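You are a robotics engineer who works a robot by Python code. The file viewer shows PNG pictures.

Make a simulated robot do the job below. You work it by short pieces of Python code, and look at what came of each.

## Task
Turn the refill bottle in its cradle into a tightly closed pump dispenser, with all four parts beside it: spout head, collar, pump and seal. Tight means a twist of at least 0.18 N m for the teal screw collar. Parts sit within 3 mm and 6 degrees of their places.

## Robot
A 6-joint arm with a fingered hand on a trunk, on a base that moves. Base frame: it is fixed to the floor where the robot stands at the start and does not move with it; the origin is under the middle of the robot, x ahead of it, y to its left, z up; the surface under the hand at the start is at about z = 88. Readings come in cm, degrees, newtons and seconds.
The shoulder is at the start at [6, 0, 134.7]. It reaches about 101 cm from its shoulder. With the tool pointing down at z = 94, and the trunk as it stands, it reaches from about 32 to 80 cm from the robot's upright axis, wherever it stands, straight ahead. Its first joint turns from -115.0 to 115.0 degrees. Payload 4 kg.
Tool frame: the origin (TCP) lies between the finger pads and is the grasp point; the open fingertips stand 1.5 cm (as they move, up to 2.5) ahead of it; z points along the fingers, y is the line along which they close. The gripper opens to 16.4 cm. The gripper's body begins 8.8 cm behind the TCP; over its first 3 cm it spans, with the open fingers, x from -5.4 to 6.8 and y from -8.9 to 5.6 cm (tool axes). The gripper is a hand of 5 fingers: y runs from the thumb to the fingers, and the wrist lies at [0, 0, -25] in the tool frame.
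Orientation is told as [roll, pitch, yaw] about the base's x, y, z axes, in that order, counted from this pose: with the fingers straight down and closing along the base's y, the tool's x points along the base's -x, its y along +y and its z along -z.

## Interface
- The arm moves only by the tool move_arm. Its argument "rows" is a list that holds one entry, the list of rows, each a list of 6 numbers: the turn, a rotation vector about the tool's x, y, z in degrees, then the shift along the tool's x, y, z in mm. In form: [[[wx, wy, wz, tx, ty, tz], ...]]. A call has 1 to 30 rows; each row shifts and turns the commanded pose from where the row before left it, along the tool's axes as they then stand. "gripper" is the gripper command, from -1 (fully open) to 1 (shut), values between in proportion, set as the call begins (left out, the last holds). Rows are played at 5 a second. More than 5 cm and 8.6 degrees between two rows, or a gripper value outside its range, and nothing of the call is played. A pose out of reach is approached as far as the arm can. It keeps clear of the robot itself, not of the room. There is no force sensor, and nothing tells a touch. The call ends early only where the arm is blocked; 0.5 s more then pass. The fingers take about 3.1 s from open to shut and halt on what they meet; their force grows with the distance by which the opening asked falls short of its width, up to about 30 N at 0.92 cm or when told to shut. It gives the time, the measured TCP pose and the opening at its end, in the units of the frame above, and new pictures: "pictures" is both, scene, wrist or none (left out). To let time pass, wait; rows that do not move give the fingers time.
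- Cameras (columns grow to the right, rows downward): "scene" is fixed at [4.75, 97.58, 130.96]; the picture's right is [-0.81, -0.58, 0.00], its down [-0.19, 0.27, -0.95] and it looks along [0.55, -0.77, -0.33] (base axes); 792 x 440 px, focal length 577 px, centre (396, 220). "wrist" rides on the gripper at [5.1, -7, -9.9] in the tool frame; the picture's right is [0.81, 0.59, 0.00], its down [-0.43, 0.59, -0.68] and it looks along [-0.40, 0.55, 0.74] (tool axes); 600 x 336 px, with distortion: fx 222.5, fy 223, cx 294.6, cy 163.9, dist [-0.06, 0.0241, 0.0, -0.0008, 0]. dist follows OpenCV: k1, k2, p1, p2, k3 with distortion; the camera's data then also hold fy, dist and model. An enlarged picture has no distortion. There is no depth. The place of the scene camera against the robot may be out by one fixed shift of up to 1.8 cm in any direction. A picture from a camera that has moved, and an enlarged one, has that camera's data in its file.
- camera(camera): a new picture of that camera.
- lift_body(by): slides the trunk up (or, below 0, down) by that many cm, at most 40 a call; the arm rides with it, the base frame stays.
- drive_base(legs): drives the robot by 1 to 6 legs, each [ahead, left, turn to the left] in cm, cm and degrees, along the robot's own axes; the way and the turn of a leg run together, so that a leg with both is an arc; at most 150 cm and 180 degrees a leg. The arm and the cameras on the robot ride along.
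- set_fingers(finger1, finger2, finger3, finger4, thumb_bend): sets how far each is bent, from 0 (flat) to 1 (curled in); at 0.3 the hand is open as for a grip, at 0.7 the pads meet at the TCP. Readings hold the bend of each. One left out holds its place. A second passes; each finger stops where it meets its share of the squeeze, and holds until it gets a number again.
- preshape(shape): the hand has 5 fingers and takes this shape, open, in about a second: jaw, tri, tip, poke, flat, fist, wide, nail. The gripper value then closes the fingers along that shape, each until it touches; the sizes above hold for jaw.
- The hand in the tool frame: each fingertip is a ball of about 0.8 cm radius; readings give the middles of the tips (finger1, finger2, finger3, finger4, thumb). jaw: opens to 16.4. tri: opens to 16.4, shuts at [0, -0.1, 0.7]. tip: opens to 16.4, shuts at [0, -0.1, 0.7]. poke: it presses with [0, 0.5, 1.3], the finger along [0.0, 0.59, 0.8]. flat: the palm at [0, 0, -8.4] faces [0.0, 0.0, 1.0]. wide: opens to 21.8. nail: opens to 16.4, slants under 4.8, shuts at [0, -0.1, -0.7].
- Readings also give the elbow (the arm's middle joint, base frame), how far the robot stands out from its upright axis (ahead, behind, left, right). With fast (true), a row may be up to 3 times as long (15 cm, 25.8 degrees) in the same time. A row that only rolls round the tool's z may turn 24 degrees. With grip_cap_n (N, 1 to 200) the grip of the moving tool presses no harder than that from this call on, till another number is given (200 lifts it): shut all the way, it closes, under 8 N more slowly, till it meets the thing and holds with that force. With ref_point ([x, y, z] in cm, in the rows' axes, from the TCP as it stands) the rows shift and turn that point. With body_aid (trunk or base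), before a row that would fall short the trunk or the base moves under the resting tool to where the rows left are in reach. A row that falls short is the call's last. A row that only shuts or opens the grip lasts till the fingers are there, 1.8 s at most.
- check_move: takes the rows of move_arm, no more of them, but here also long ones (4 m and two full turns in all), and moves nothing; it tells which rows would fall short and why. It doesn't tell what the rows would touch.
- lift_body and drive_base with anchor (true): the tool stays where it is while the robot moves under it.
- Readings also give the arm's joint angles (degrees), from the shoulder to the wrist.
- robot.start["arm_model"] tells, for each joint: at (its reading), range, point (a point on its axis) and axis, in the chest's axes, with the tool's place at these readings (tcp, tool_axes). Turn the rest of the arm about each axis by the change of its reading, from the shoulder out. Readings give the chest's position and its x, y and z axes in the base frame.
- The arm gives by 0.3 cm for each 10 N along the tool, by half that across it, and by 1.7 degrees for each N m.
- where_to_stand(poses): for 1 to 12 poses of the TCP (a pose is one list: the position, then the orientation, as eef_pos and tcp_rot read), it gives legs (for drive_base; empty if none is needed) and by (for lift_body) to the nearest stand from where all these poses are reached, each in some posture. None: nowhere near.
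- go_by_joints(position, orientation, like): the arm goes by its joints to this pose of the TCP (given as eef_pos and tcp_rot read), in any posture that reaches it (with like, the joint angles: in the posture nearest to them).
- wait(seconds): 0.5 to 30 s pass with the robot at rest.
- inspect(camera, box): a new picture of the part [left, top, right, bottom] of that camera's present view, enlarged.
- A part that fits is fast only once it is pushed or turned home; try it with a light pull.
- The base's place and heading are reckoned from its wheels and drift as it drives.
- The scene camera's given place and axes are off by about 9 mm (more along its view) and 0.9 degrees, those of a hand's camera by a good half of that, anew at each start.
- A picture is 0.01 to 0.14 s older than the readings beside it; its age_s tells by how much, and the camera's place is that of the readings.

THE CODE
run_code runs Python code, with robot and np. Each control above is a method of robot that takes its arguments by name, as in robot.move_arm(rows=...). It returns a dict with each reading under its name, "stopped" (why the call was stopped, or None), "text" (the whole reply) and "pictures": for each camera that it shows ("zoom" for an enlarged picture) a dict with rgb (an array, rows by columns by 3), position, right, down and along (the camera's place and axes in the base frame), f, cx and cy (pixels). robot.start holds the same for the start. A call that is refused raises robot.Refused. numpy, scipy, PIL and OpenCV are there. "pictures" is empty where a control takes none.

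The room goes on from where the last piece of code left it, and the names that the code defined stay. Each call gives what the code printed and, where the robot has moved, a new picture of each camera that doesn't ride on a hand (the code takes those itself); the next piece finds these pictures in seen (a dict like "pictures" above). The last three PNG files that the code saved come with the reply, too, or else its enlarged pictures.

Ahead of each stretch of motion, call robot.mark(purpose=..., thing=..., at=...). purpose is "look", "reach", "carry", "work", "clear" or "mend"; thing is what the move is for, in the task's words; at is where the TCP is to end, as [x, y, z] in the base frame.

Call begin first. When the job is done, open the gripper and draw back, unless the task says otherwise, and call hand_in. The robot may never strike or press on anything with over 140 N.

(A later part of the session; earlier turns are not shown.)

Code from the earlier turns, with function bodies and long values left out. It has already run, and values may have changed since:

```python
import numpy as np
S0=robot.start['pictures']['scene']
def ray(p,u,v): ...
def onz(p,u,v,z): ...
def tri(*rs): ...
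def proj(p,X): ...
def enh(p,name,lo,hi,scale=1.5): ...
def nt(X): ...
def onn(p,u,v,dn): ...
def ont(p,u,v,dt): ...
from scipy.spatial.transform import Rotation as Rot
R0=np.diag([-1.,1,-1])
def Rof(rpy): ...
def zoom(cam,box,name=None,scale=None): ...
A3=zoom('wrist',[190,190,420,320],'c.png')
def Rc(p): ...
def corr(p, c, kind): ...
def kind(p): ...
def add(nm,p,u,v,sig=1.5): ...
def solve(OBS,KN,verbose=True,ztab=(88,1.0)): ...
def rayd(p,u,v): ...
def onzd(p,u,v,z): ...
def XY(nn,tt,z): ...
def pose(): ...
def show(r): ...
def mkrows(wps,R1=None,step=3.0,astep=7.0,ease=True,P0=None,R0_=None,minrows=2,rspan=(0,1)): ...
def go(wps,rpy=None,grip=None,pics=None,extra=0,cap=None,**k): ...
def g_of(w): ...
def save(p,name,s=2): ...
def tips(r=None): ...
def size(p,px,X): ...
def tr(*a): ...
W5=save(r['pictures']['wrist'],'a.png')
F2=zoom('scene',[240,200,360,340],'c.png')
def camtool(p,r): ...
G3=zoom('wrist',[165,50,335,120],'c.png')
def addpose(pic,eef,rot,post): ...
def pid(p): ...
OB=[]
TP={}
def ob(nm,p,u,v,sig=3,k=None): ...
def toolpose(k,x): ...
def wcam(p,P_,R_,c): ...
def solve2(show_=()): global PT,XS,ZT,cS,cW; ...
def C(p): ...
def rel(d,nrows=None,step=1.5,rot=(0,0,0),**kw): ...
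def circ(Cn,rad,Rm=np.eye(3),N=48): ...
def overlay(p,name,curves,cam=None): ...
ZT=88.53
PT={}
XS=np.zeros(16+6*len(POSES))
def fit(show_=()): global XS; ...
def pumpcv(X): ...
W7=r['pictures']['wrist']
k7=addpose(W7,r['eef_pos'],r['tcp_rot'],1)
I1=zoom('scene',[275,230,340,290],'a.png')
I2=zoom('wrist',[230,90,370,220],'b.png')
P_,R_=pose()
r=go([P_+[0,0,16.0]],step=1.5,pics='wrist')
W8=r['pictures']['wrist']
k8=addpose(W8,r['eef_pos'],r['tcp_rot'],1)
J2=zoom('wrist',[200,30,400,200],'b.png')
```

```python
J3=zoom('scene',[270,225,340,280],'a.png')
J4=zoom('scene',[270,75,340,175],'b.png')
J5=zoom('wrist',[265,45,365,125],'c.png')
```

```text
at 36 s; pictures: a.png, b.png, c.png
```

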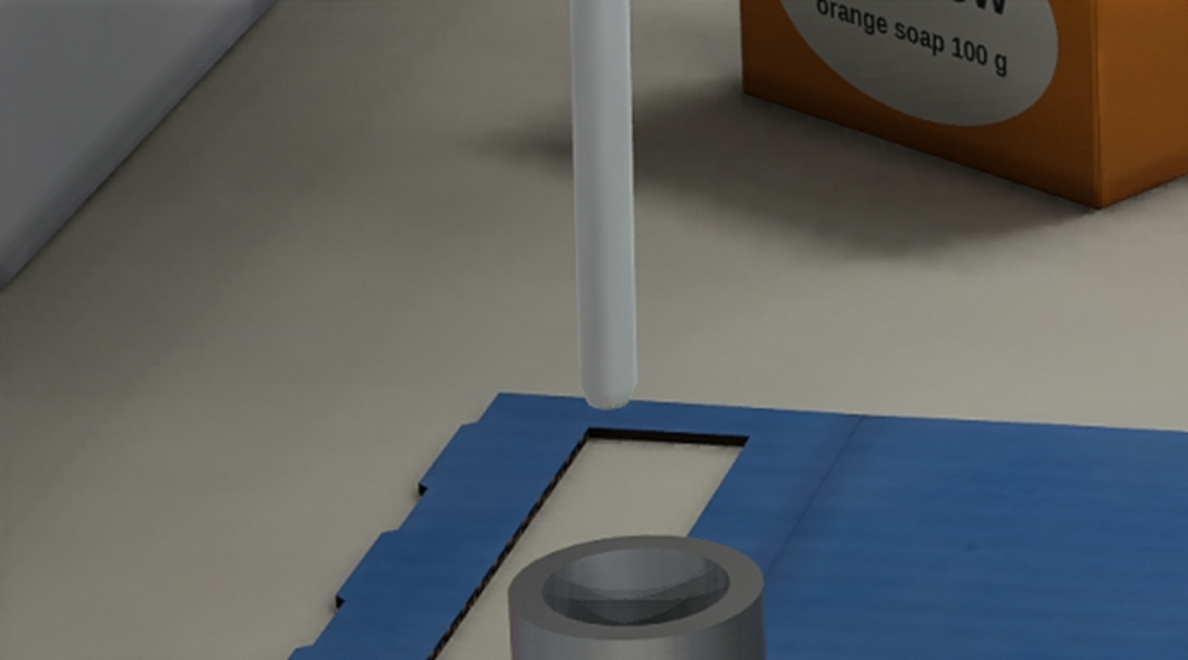

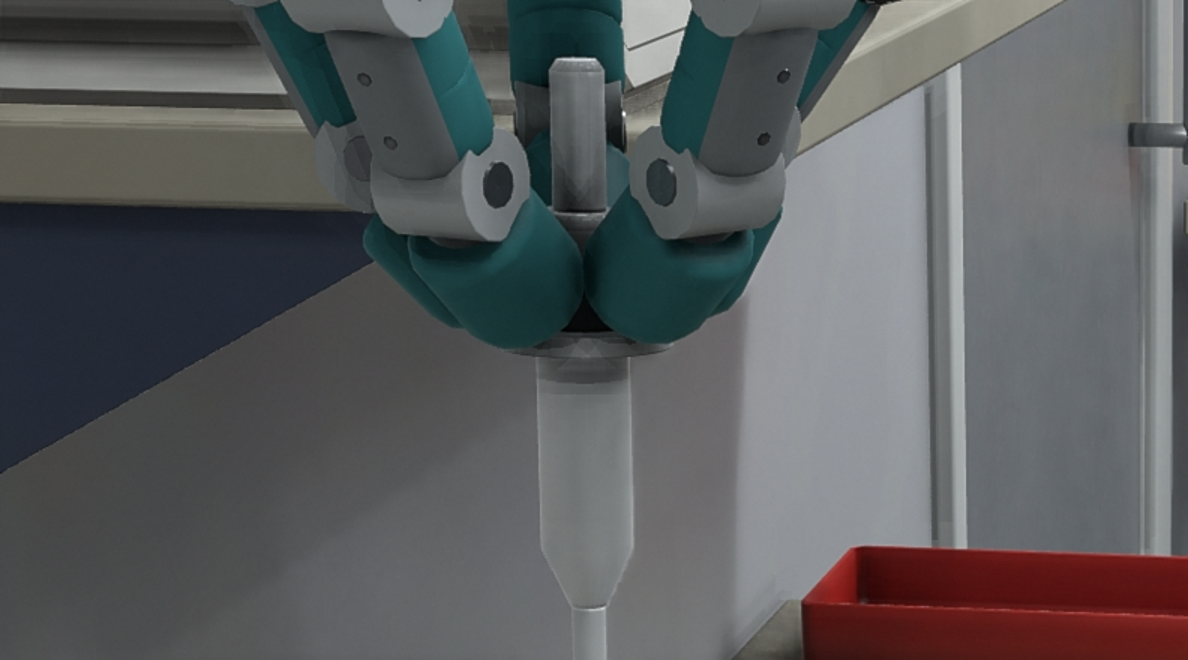

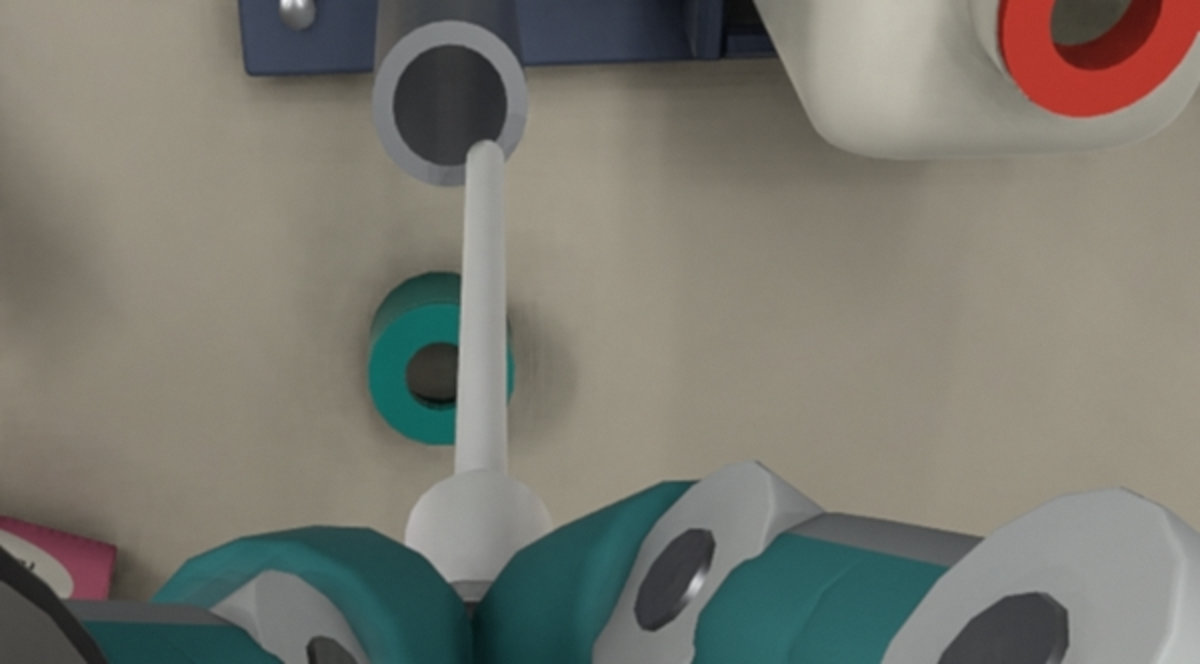

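```python
TP['ptip']=(np.array([0,0,16.]),np.array([2,2,2.]));TP['pcyl']=(np.array([0,0,5.]),np.array([2,2,2.]));TP['ptop']=(np.array([0,0,-2.4]),np.array([2,2,2.]))
ob('ptip',J3,609,385,3,k8);ob('ptip',J5,485.5,157,2.5);ob('pcyl',J4,587,546,3,k8);ob('pcyl',J5,478,535,4);ob('ptop',J4,577,62,2,k8);ob('ptop',J2,597,579,2)
ob('hold',J3,636,587,2);ob('hold',J5,450,103,2);ob('collar',J5,441,374,2);ob('sealB',J2,898,64,2)
ob('U1',J2,101,62,3);ob('U2',J2,275,217,3);ob('riv6',J2,514,66,2);ob('riv6',W7,544,155,2);ob('T4',J2,121,296,3)
CZ=zoom('scene',[200,350,265,400],'a.png')
fit(['neck','sealB','collar','hold','ptip','pcyl','ptop'])
P_,R_=toolpose(k8,XS);print('tool',P_,nt(P_),Rot.from_matrix(R_@R0).as_euler('xyz',degrees=True))
for nm in ('ptop','pcyl','ptip'): print(nm,nt(P_+R_@PT[nm]))
X=P_+R_@PT['pcyl'];print('cyl',size(J4,94,X),'tube',size(J3,57,P_+R_@PT['ptip']))
```

```text
cost 25.28240230638741 411 S [-0.26 -0.06 -0.48 -0.14  1.49 -1.08] W [-0.17 -0.14  0.32 -0.35  0.38 -0.16] ztab 88.40287421848498 drive [0.16 0.05 0.19]
neck [ 39.43  65.39 104.32] [ 65.62  39.05 104.32] [0.07 0.07 0.1 ]
sealB [ 39.35  65.41 104.75] [ 65.56  39.1  104.75] [0.08 0.08 0.1 ]
collar [53.81 62.67 90.4 ] [77.01 29.86 90.4 ] [0.12 0.1  0.17]
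hold [ 44.74  58.11 103.73] [ 66.87  30.12 103.73] [0.08 0.08 0.1 ]
ptip [ 0.31  0.3  15.51] [ 0.42  0.12 15.51] [0.07 0.06 0.11]
pcyl [0.13 0.01 4.84] [ 0.12 -0.05  4.84] [0.06 0.06 0.11]
ptop [ 0.02 -0.17 -2.37] [-0.06 -0.16 -2.37] [0.06 0.07 0.1 ]
tool [ 44.68  58.05 121.4 ] [ 66.79  30.1  121.4 ] [  0.22   0.06 -27.17]
ptop [ 66.63  30.02 123.77]
pcyl [ 66.74  30.23 116.56]
ptip [ 66.9   30.58 105.89]
cyl 1.4305957285416568 tube 0.5036384937900339
at 36 s; pictures: a.png
```

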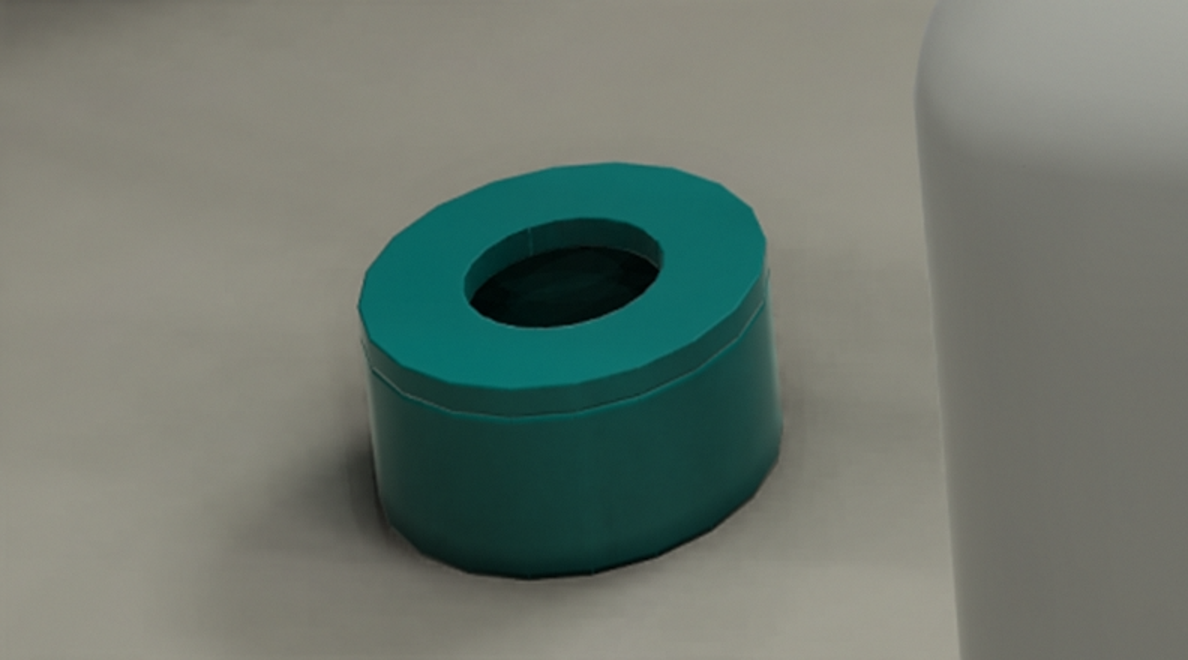

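```python
P_,R_=toolpose(k8,XS)
a=PT['ptip']-PT['ptop'];a/=np.linalg.norm(a);aw=R_@a
v=np.cross(aw,[0,0,-1.]);Rn=Rot.from_rotvec(v/np.linalg.norm(v)*np.arcsin(np.linalg.norm(v))).as_matrix()@R_
SB=(PT['sealB']+PT['neck']+[0,0,0.4])/2
def tcp_for(pt_tool,X,Rn): return np.array(X)-Rn@pt_tool
w1=tcp_for(PT['ptip'],SB+[0,0,1.6],Rn);w2=tcp_for(PT['pcyl'],SB+[0,0,1.5],Rn)
mid=(P_+w1)/2+[0,0,0.5]
rows=mkrows([mid,w1],Rn,step=1.6,P0=P_,R0_=R_)+[[0]*6]+mkrows([w2],Rn,step=1.5,P0=w1,R0_=Rn)
print(len(rows),w1,w2)
r=show(robot.move_arm(rows=[rows],pictures='wrist'))
R9=r;W9=r['pictures']['wrist'];k9=addpose(W9,r['eef_pos'],r['tcp_rot'],1)
K1=zoom('scene',[250,205,340,325],'a.png')
K2=zoom('wrist',[240,65,360,135],'b.png')
K3=zoom('scene',[260,275,330,320],'c.png')
```

```text
19 [ 39.49  65.46 121.85] [ 39.49  65.48 111.07]
{'stopped': None, 'time': 40.5, 'eef_pos': [39.65, 65.26, 111.03], 'tcp_rot': [-1.3, -1.1, -27.2], 'grip_width': 0.98, 'bend': [0.67, 0.67, 0.67, 0.67, 0.68], 'joint angles': [-67.0, 49.3, 0.0, 73.3, -1.2, 58.8, 4.8], 'robot x, y, heading': [7.8, 5.36, 0.1]} nt [ 65.75  38.83 111.03]
at 41 s; pictures: scene, a.png, b.png, c.png
```

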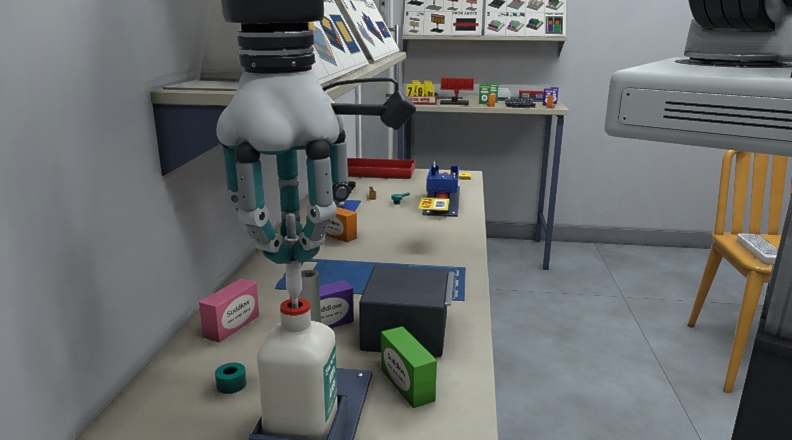

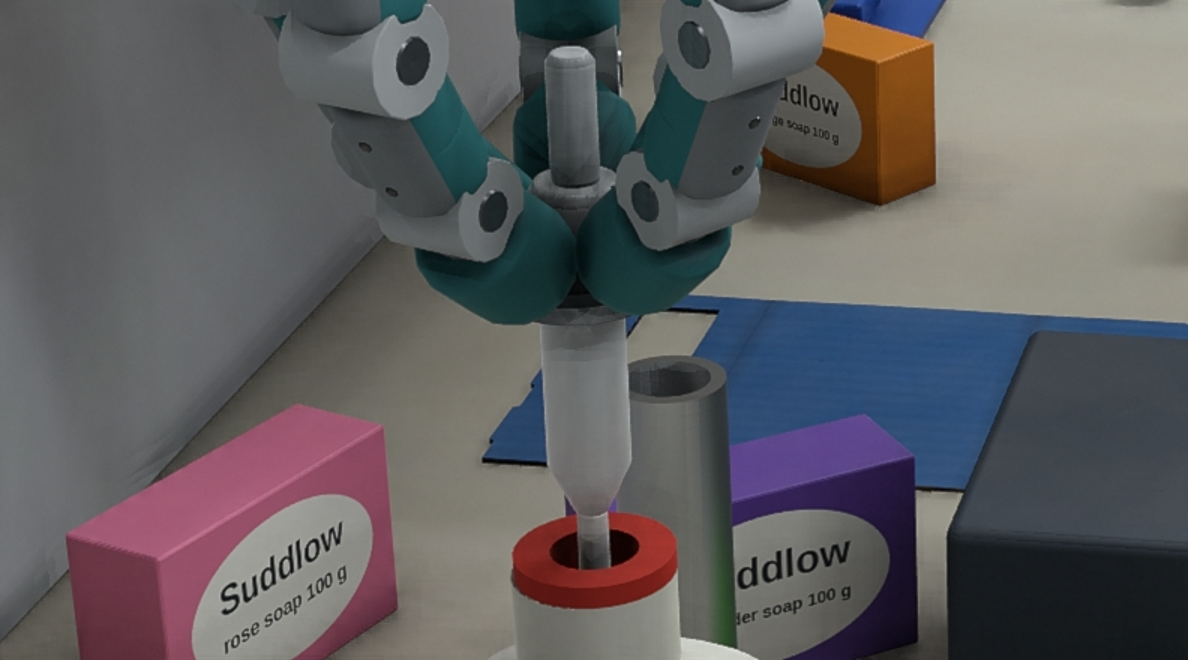

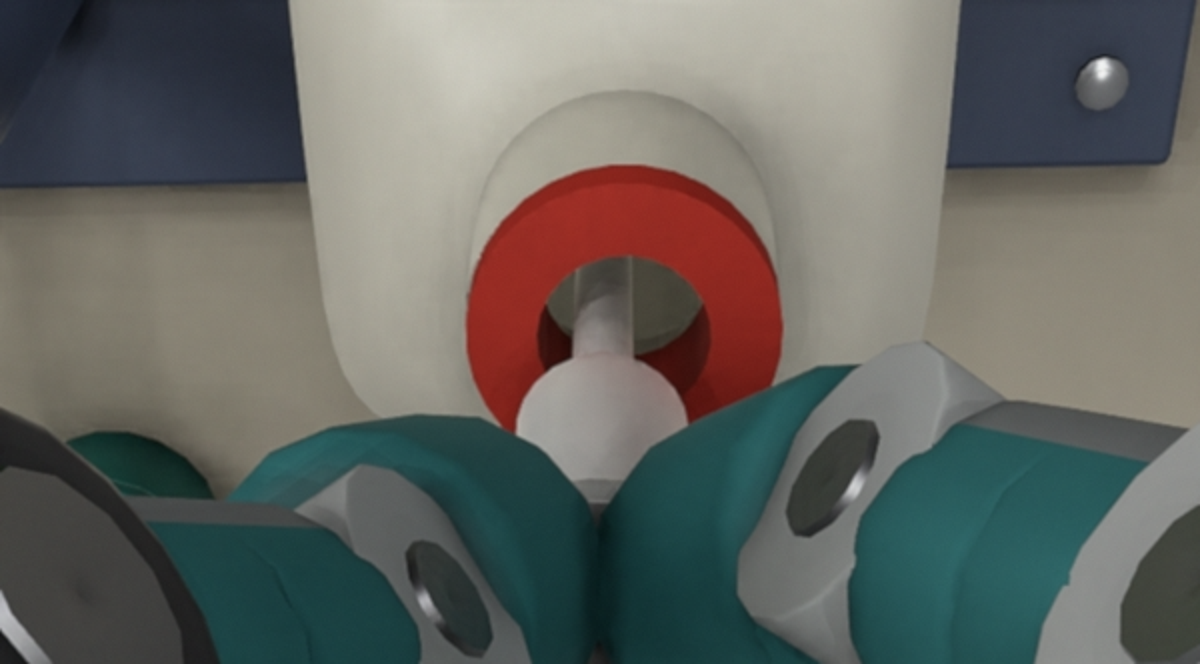

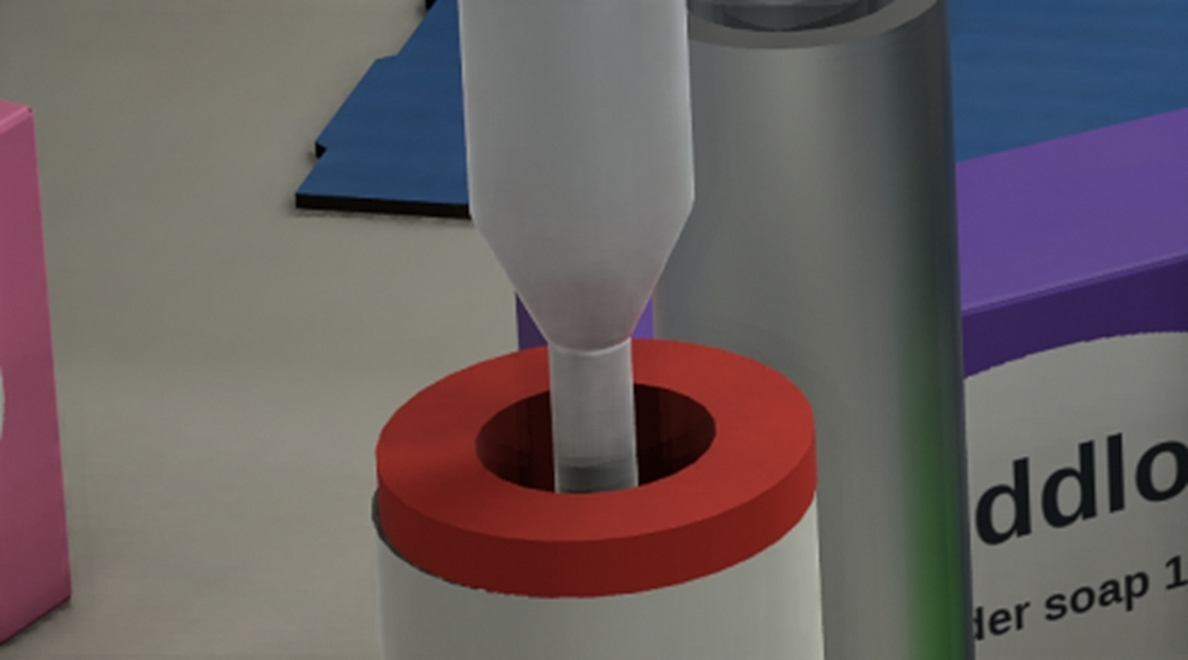

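```python
def wrows(ds):
    P_,R_=pose();return [[0,0,0]+[float(x) for x in 10*R_.T@np.array(d,float)] for d in ds]
ds=[XY(-0.055,0.17,-0.3)]+[[0,0,-z] for z in (0.5,0.6,0.7,0.7,0.6,0.5,0.4,0.25)]
r=show(robot.move_arm(rows=[wrows(ds)],pictures='wrist'))
print(r['fingertips'])
K1=zoom('scene',[255,250,335,325],'a.png')
K2=zoom('wrist',[230,90,370,200],'b.png')
K3=zoom('scene',[260,285,330,330],'c.png')
```

```text
{'stopped': None, 'time': 42.7, 'eef_pos': [39.24, 65.5, 106.57], 'tcp_rot': [-1.3, -1.1, -27.2], 'grip_width': 0.98, 'bend': [0.67, 0.67, 0.67, 0.67, 0.68], 'joint angles': [-67.2, 53.4, 0.0, 73.0, -1.2, 54.9, 5.1], 'robot x, y, heading': [7.8, 5.36, 0.1]} nt [ 65.5   39.24 106.57]
[[1.41, -0.46, 0.52], [0.91, 1.11, 0.7], [-0.81, 1.1, 0.6], [-1.31, -0.36, 0.7], [-0.01, -1.46, 0.66]]
at 43 s; pictures: scene, a.png, b.png, c.png
```

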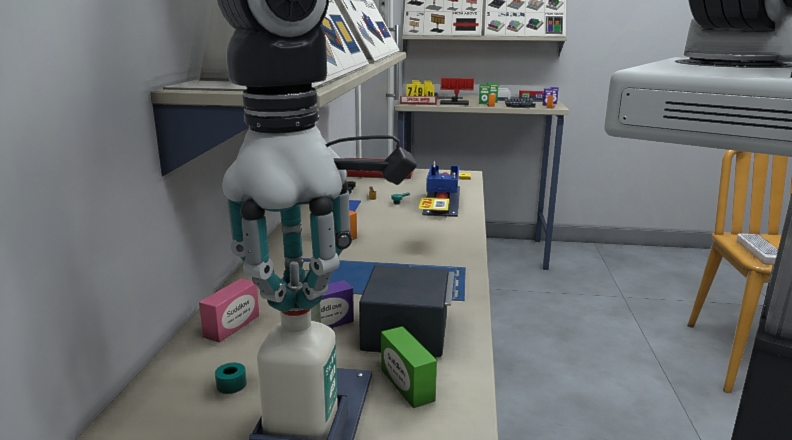

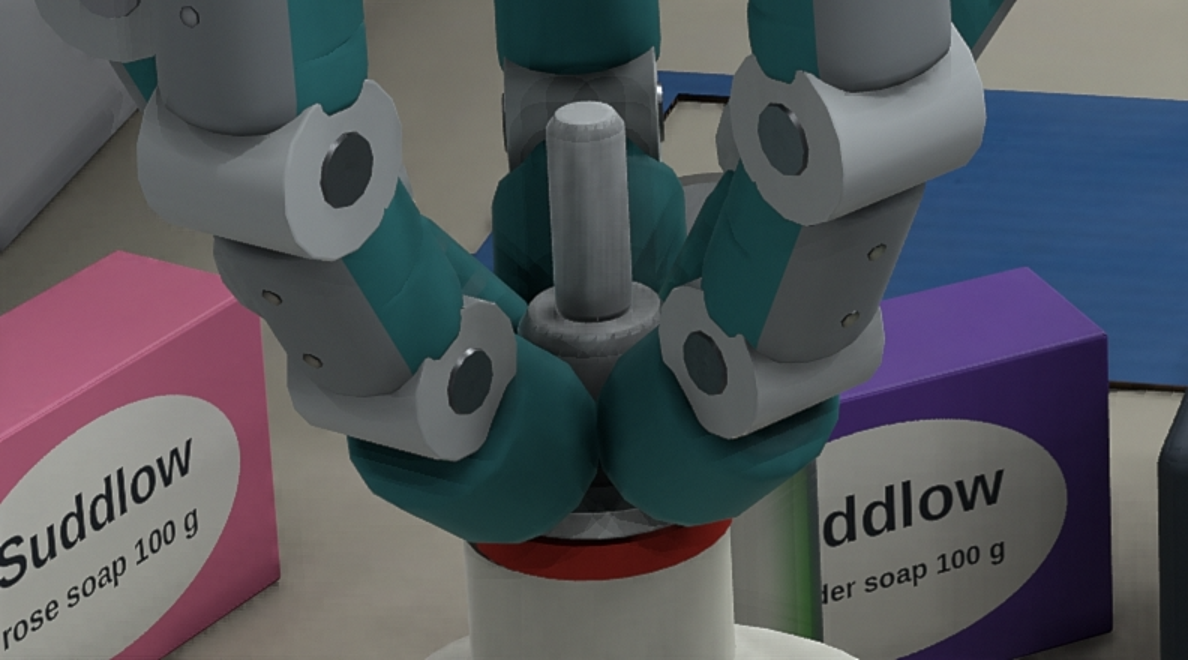

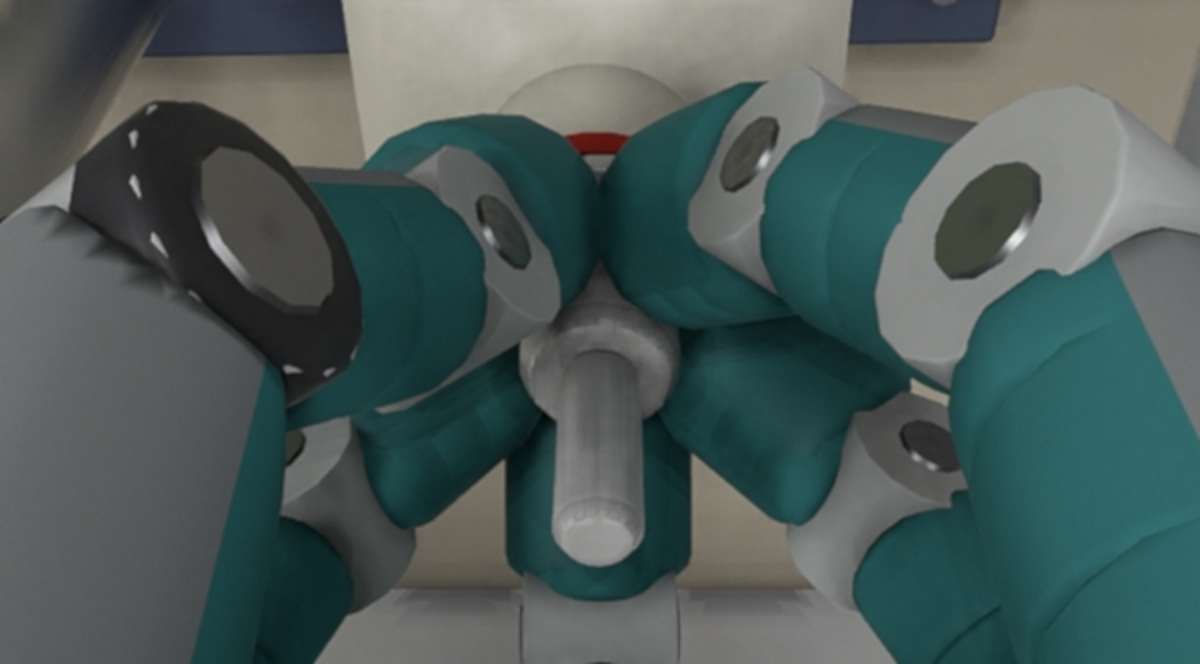

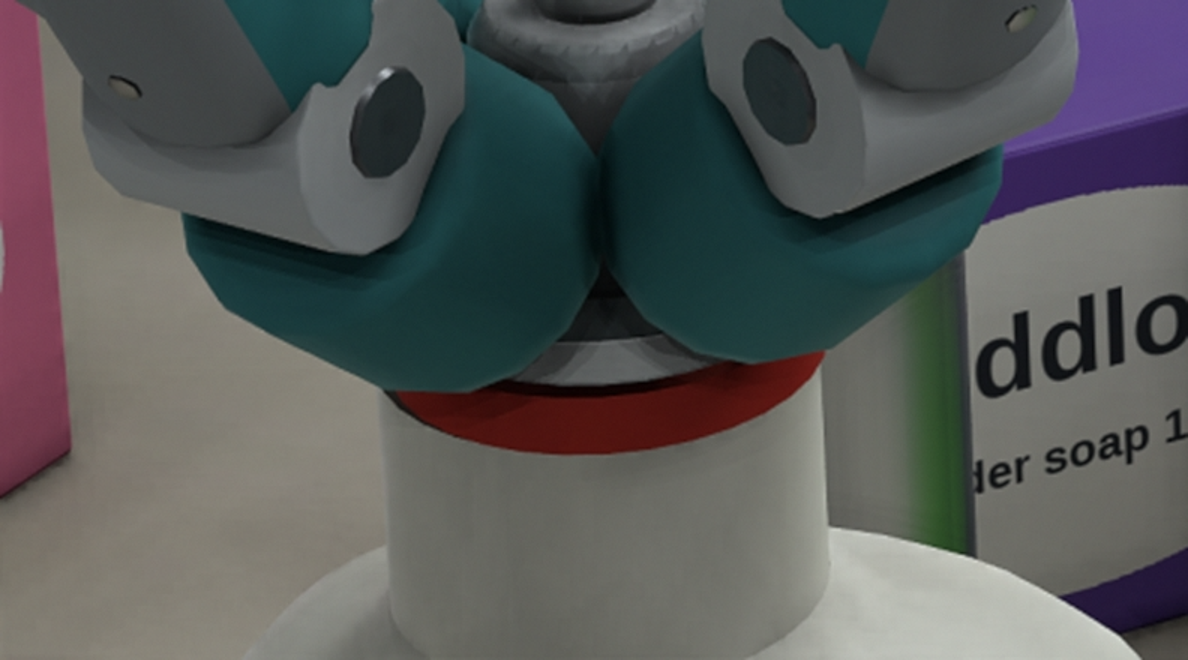

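```python
r=show(robot.move_arm(rows=[wrows([[0,0,-0.15],[0,0,-0.15]])]))
K3=zoom('scene',[260,285,330,330],'a.png')
robot.mark(purpose='clear',thing='pump',at=[39.4,65.4,111.5])
r=show(robot.move_arm(rows=[[[0]*6]],gripper=g_of(3.6)))
K4=zoom('scene',[255,255,335,330],'b.png')
print(nt(onn(C(S0),152,93,88.3)))
Xc=PT['collar'];print('collar dia',size(CZ,408,Xc),size(J5,146,Xc),'hole',size(CZ,200,Xc),size(J5,70,Xc))
for uv in [(122,481),(194,501),(390,389),(318,370)]: print('pink',nt(onzd(F2,*uv,93.85)))
```

```text
{'stopped': None, 'time': 43.6, 'eef_pos': [39.42, 65.41, 106.29], 'tcp_rot': [-1.3, -1.2, -27.2], 'grip_width': 0.99, 'bend': [0.67, 0.67, 0.67, 0.67, 0.68], 'joint angles': [-67.2, 53.6, 0.0, 72.9, -1.2, 54.8, 5.1], 'robot x, y, heading': [7.8, 5.36, 0.1]} nt [ 65.62  39.07 106.29]
{'stopped': None, 'time': 44.9, 'eef_pos': [39.48, 65.39, 106.25], 'tcp_rot': [-1.3, -1.1, -27.2], 'grip_width': 3.53, 'bend': [0.61, 0.61, 0.62, 0.61, 0.61], 'joint angles': [-67.2, 53.6, 0.0, 73.0, -1.2, 54.7, 5.1], 'robot x, y, heading': [7.8, 5.36, 0.1]} nt [ 65.66  39.03 106.25]
[ 88.3   19.63 121.2 ]
collar dia 3.65375618186192 3.4843567009497387 hole 1.7910569518930983 1.670581979907409
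pink [85.05 20.15 93.85]
pink [82.53 20.99 93.85]
pink [79.71 13.25 93.85]
pink [82.39 12.28 93.85]
at 45 s; pictures: scene, a.png, b.png
```

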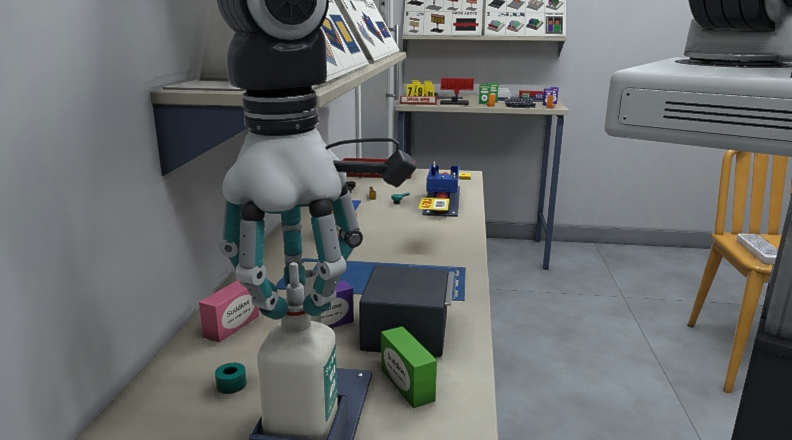

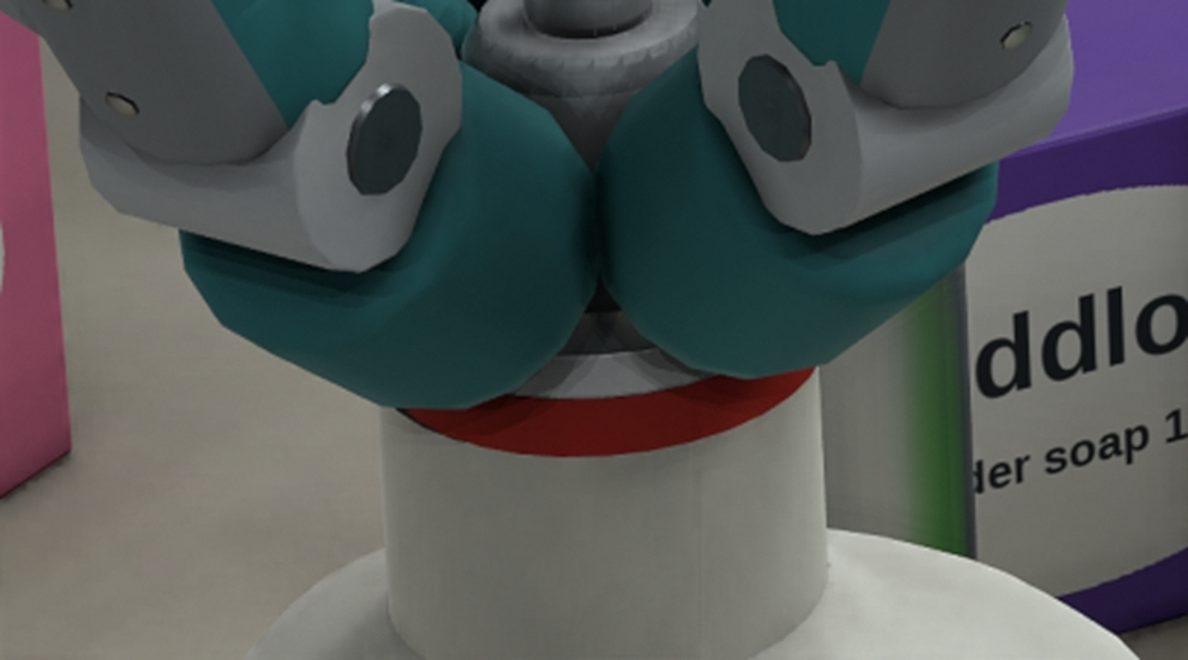

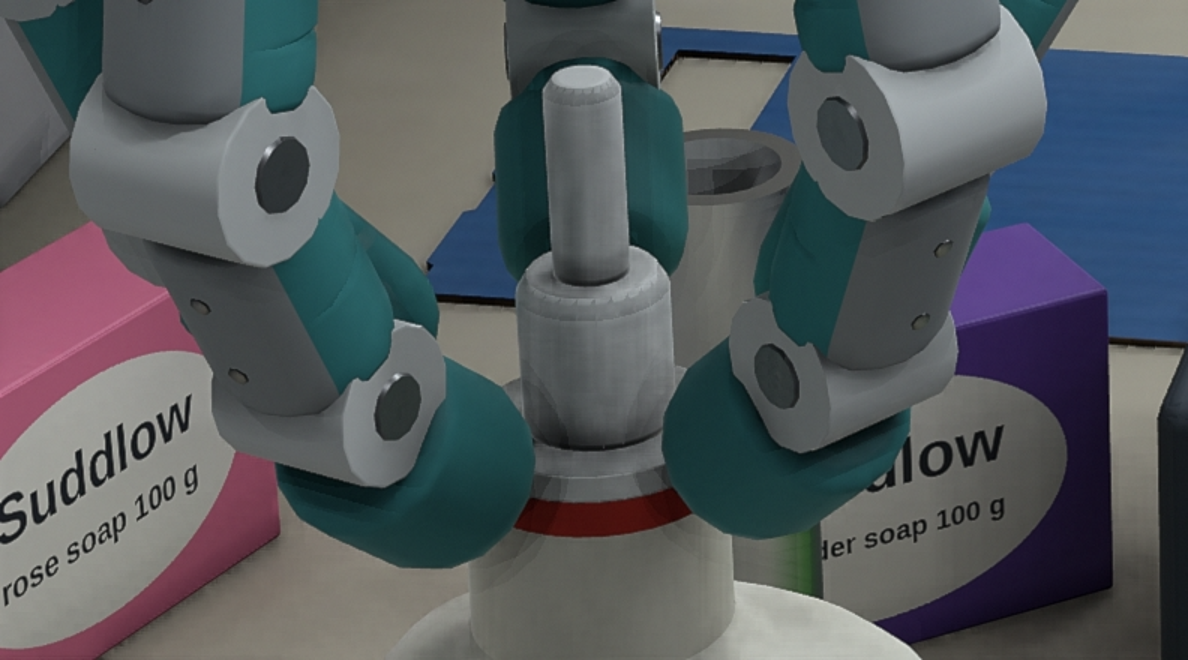

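```python
for uv in [(80,439),(339,163),(200,310)]: print('wall',nt(onzd(S0,*uv,ZT)))
print('wall W5',nt(onzd(W5,100,338,ZT)),nt(onzd(W7,100,376,ZT)),nt(onzd(J2,60,430,ZT)))
for nw in (88,88.5,89,89.5):
    print(nw,[nt(onn(C(S0),*uv,nw)) for uv in [(152,93),(163,176)]],[nt(onn(C(W5),u/2,v/2,nw)) for u,v in [(0,603),(245,548)]])
for z in (120.5,121,121.3,121.6):
    print(z,[nt(onzd(S0,*uv,z))[:2] for uv in [(320,95),(405,52),(152,93)]],[nt(onzd(A3,*uv,z))[:2] for uv in [(150,316),(1060,492)]])
L1=zoom('scene',[140,60,350,180],'a.png')
L2=zoom('wrist',[0,200,200,336],'b.png')
```

```text
wall [88.86 41.01 88.4 ]
wall [ 89.44 -81.16  88.4 ]
wall [89.14 12.73 88.4 ]
wall W5 [ 89.81 -16.91  88.4 ] [ 89.76 -19.28  88.4 ] [89.43 -3.26 88.4 ]
88 [array([ 88.  ,  20.15, 121.27]), array([ 88. ,  20.1, 111.1])] [array([ 88.  ,   1.3 , 114.74]), array([ 88.  ,  14.81, 111.87])]
88.5 [array([ 88.5 ,  19.28, 121.16]), array([ 88.5 ,  19.24, 110.85])] [array([ 88.5 ,   0.68, 114.6 ]), array([ 88.5 ,  14.41, 111.68])]
89 [array([ 89.  ,  18.42, 121.04]), array([ 89.  ,  18.37, 110.6 ])] [array([ 89.  ,   0.06, 114.46]), array([ 89.  ,  14.01, 111.49])]
89.5 [array([ 89.5 ,  17.56, 120.93]), array([ 89.5 ,  17.51, 110.35])] [array([ 89.5 ,  -0.57, 114.32]), array([ 89.5 ,  13.61, 111.3 ])]
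120.5 [array([69.68, 12.17]), array([ 70.7 , -88.97]), array([91.38, 14.33])] [array([ 70.07, -22.05]), array([69.96,  6.89])]
121 [array([68.64, 16.06]), array([ 69.61, -79.7 ]), array([89.18, 18.11])] [array([ 68.94, -22.15]), array([68.84,  5.6 ])]
121.3 [array([68.02, 18.39]), array([ 68.95, -74.14]), array([87.87, 20.37])] [array([ 68.26, -22.22]), array([68.16,  4.82])]
121.6 [array([67.4 , 20.73]), array([ 68.3 , -68.58]), array([86.55, 22.64])] [array([ 67.58, -22.28]), array([67.49,  4.04])]
at 45 s; pictures: a.png, b.png
```

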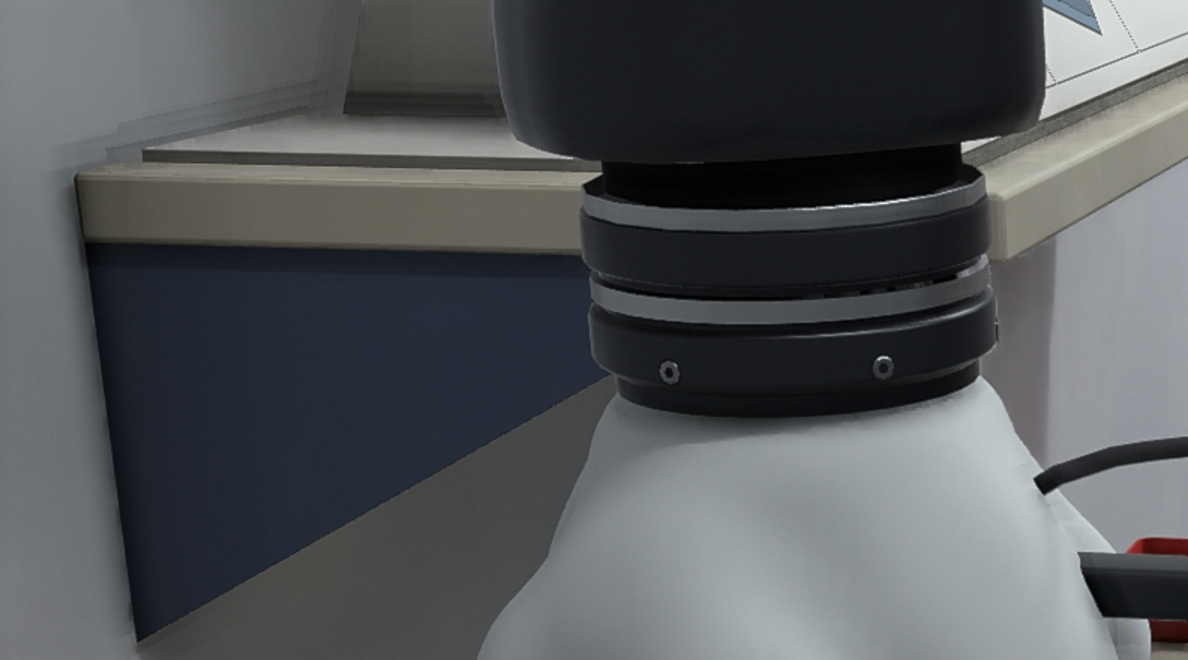

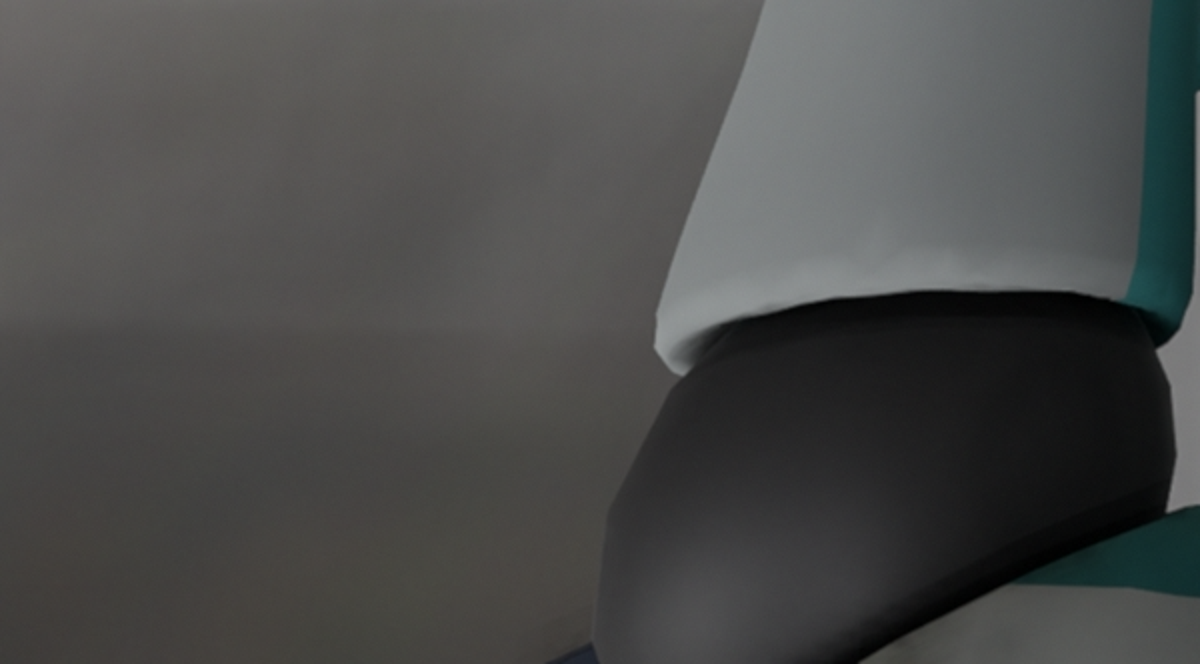

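```python
Xc=PT['collar'];cn,ct,_=nt(Xc)
robot.mark(purpose='reach',thing='collar',at=[float(Xc[0]),float(Xc[1]),90.3])
P_,R_=pose()
wps=[P_+[0,0,3],XY(67.3,38,112),XY(72,34,112.3),XY(76,30.8,109),XY(cn,ct,104),XY(cn,ct,98),XY(cn,ct,92.3)]
rows=mkrows(wps,Rof([0,0,22]),step=2.4,rspan=(0.12,0.7));print(len(rows))
print(robot.check_move(rows=[rows])['text'])
```

```text
21
every row is in reach
fingertips at the last pose, as now bent (base frame): [[51.7, 61.0, 91.6], [51.5, 64.0, 91.5], [54.3, 65.2, 91.6], [56.2, 62.8, 91.5], [54.7, 60.3, 91.5]]
at 45 s; pictures: scene
```

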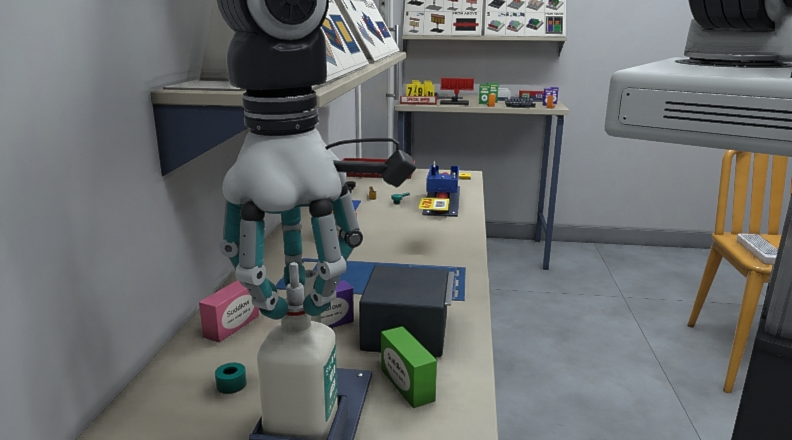

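```python
r=show(robot.move_arm(rows=[rows],gripper=g_of(5.3),pictures='wrist'))
R10=r;W10=r['pictures']['wrist'];k10=addpose(W10,r['eef_pos'],r['tcp_rot'],1)
save(W10,'a.png')
M1=zoom('scene',[180,330,280,405],'b.png')
M2=zoom('wrist',[240,90,360,190],'c.png')
```

```text
{'stopped': None, 'time': 49.6, 'eef_pos': [53.71, 62.68, 92.21], 'tcp_rot': [-0.2, 0.3, 22.1], 'grip_width': 5.26, 'bend': [0.57, 0.57, 0.57, 0.57, 0.57], 'joint angles': [-55.0, 76.6, 0.0, 51.2, 0.1, 52.4, -57.1], 'robot x, y, heading': [7.8, 5.36, 0.1]} nt [76.93 29.92 92.21]
at 50 s; pictures: scene, a.png, b.png, c.png
```

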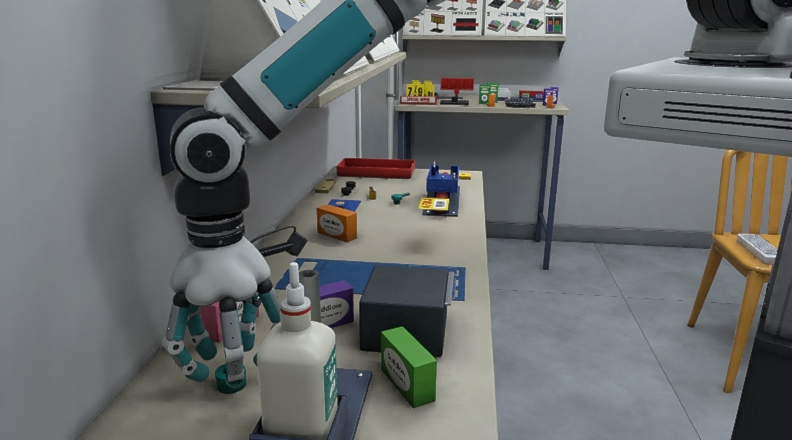

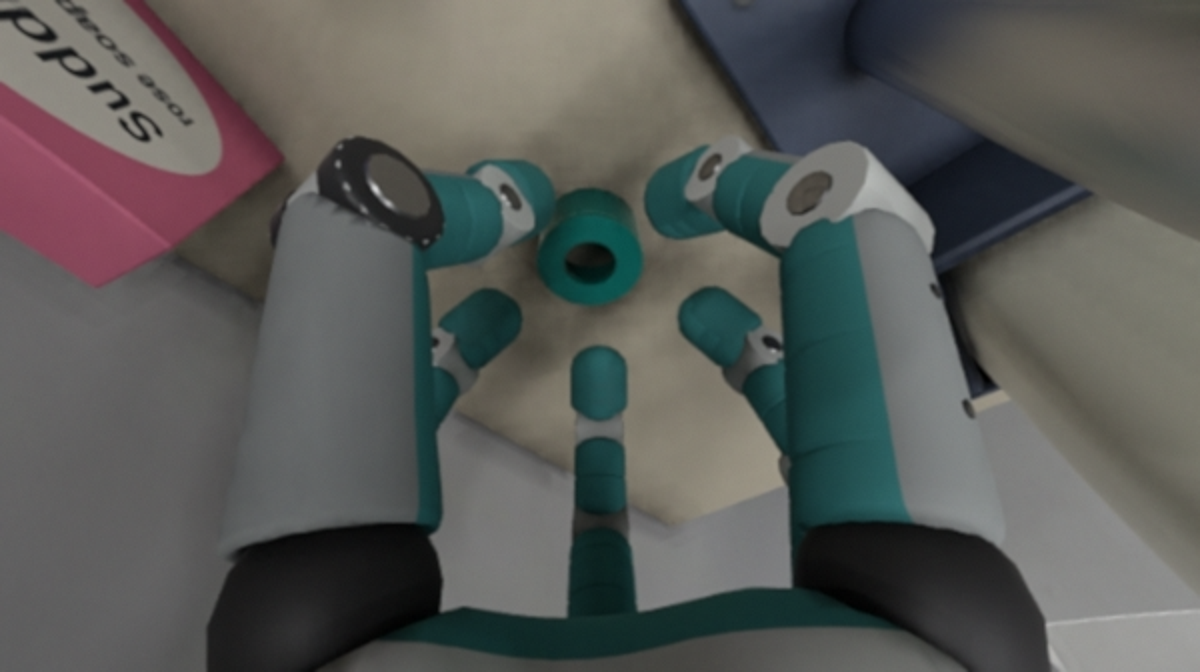

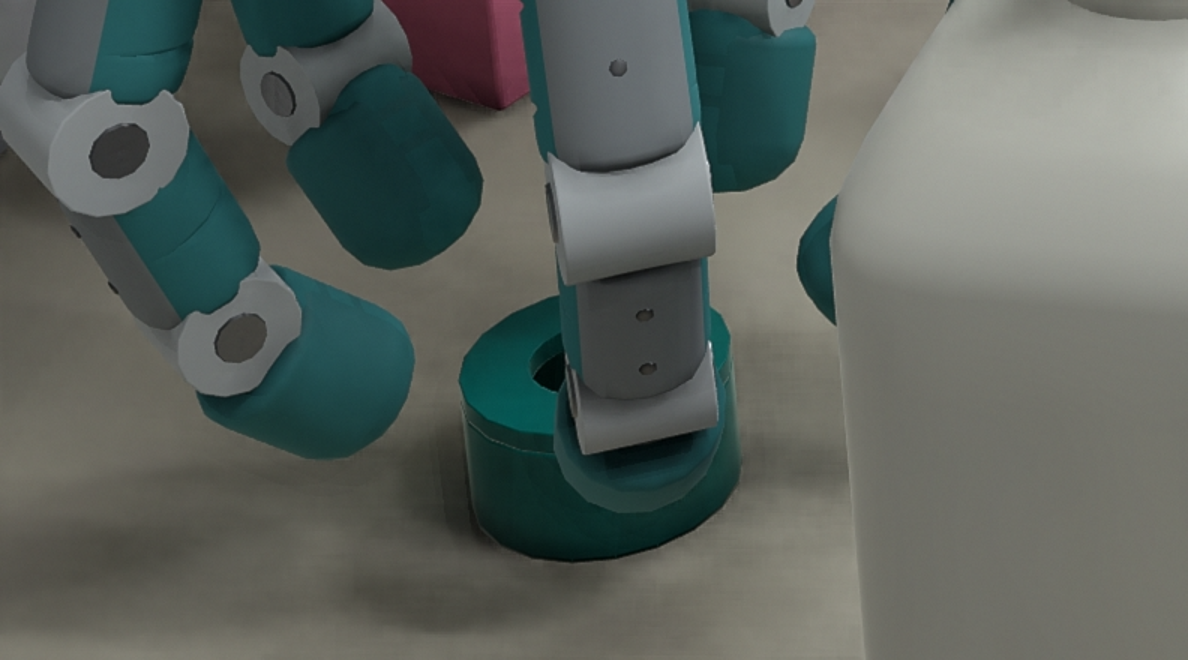

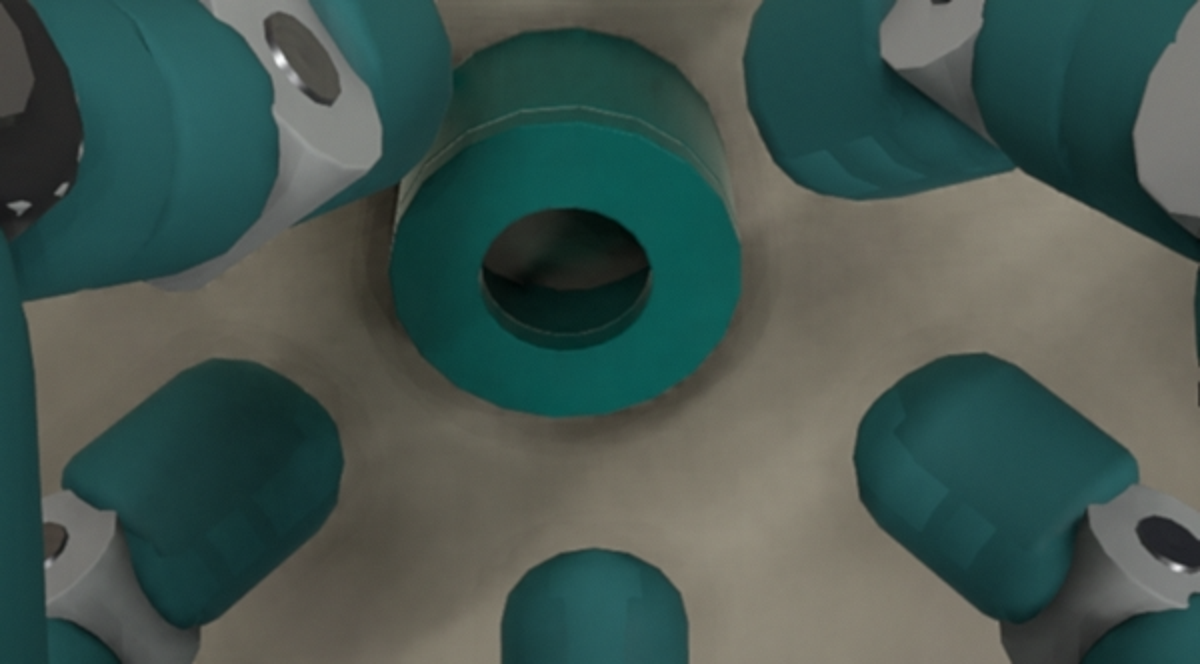

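```python
OB[:]=[o for o in OB if not (o[0]=='collar' and o[1] is S0)]
ob('collar',M2,566.5,280,2);ob('collar',CZ,564,272,2);ob('riv6',W10,741,0,4)
for i,(uv,uw) in {2:((335,378),(595,632)),3:((402,190),(258,442))}.items():
    nm='h%d'%i;TP[nm]=(np.array(R10['fingertips'][i]),np.array([.1,.1,.15]));ob(nm,M1,*uv,8,k10);ob(nm,M2,*uw,8)
fit(['collar','neck'])
P_,R_=toolpose(k10,XS);d=R_.T@(PT['collar']-P_);print('tool',P_,'collar in tool',d,Rot.from_matrix(R_@R0).as_euler('xyz',degrees=True))
Xc=PT['collar'];cv=[(circ(Xc,1.75),(255,0,0)),(circ(Xc,0.85),(255,0,0)),(circ(Xc-[0,0,2.0],1.75),(255,255,0))]
overlay(M2,'a.png',cv);overlay(CZ,'b.png',cv)
```

```text
cost 33.46300784318877 441 S [-0.23 -0.04 -0.53 -0.17  1.58 -1.08] W [-0.18 -0.19  0.3  -0.32  0.34 -0.15] ztab 88.34927687596532 drive [0.18 0.04 0.18]
collar [53.91 62.63 90.27] [77.08 29.79 90.27] [0.07 0.07 0.1 ]
neck [ 39.43  65.41 104.26] [ 65.63  39.07 104.26] [0.07 0.06 0.09]
tool [53.66 62.72 92.27] collar in tool [-0.21 -0.17  2.  ] [-0.14  0.29 22.06]
at 50 s; pictures: a.png, b.png
```

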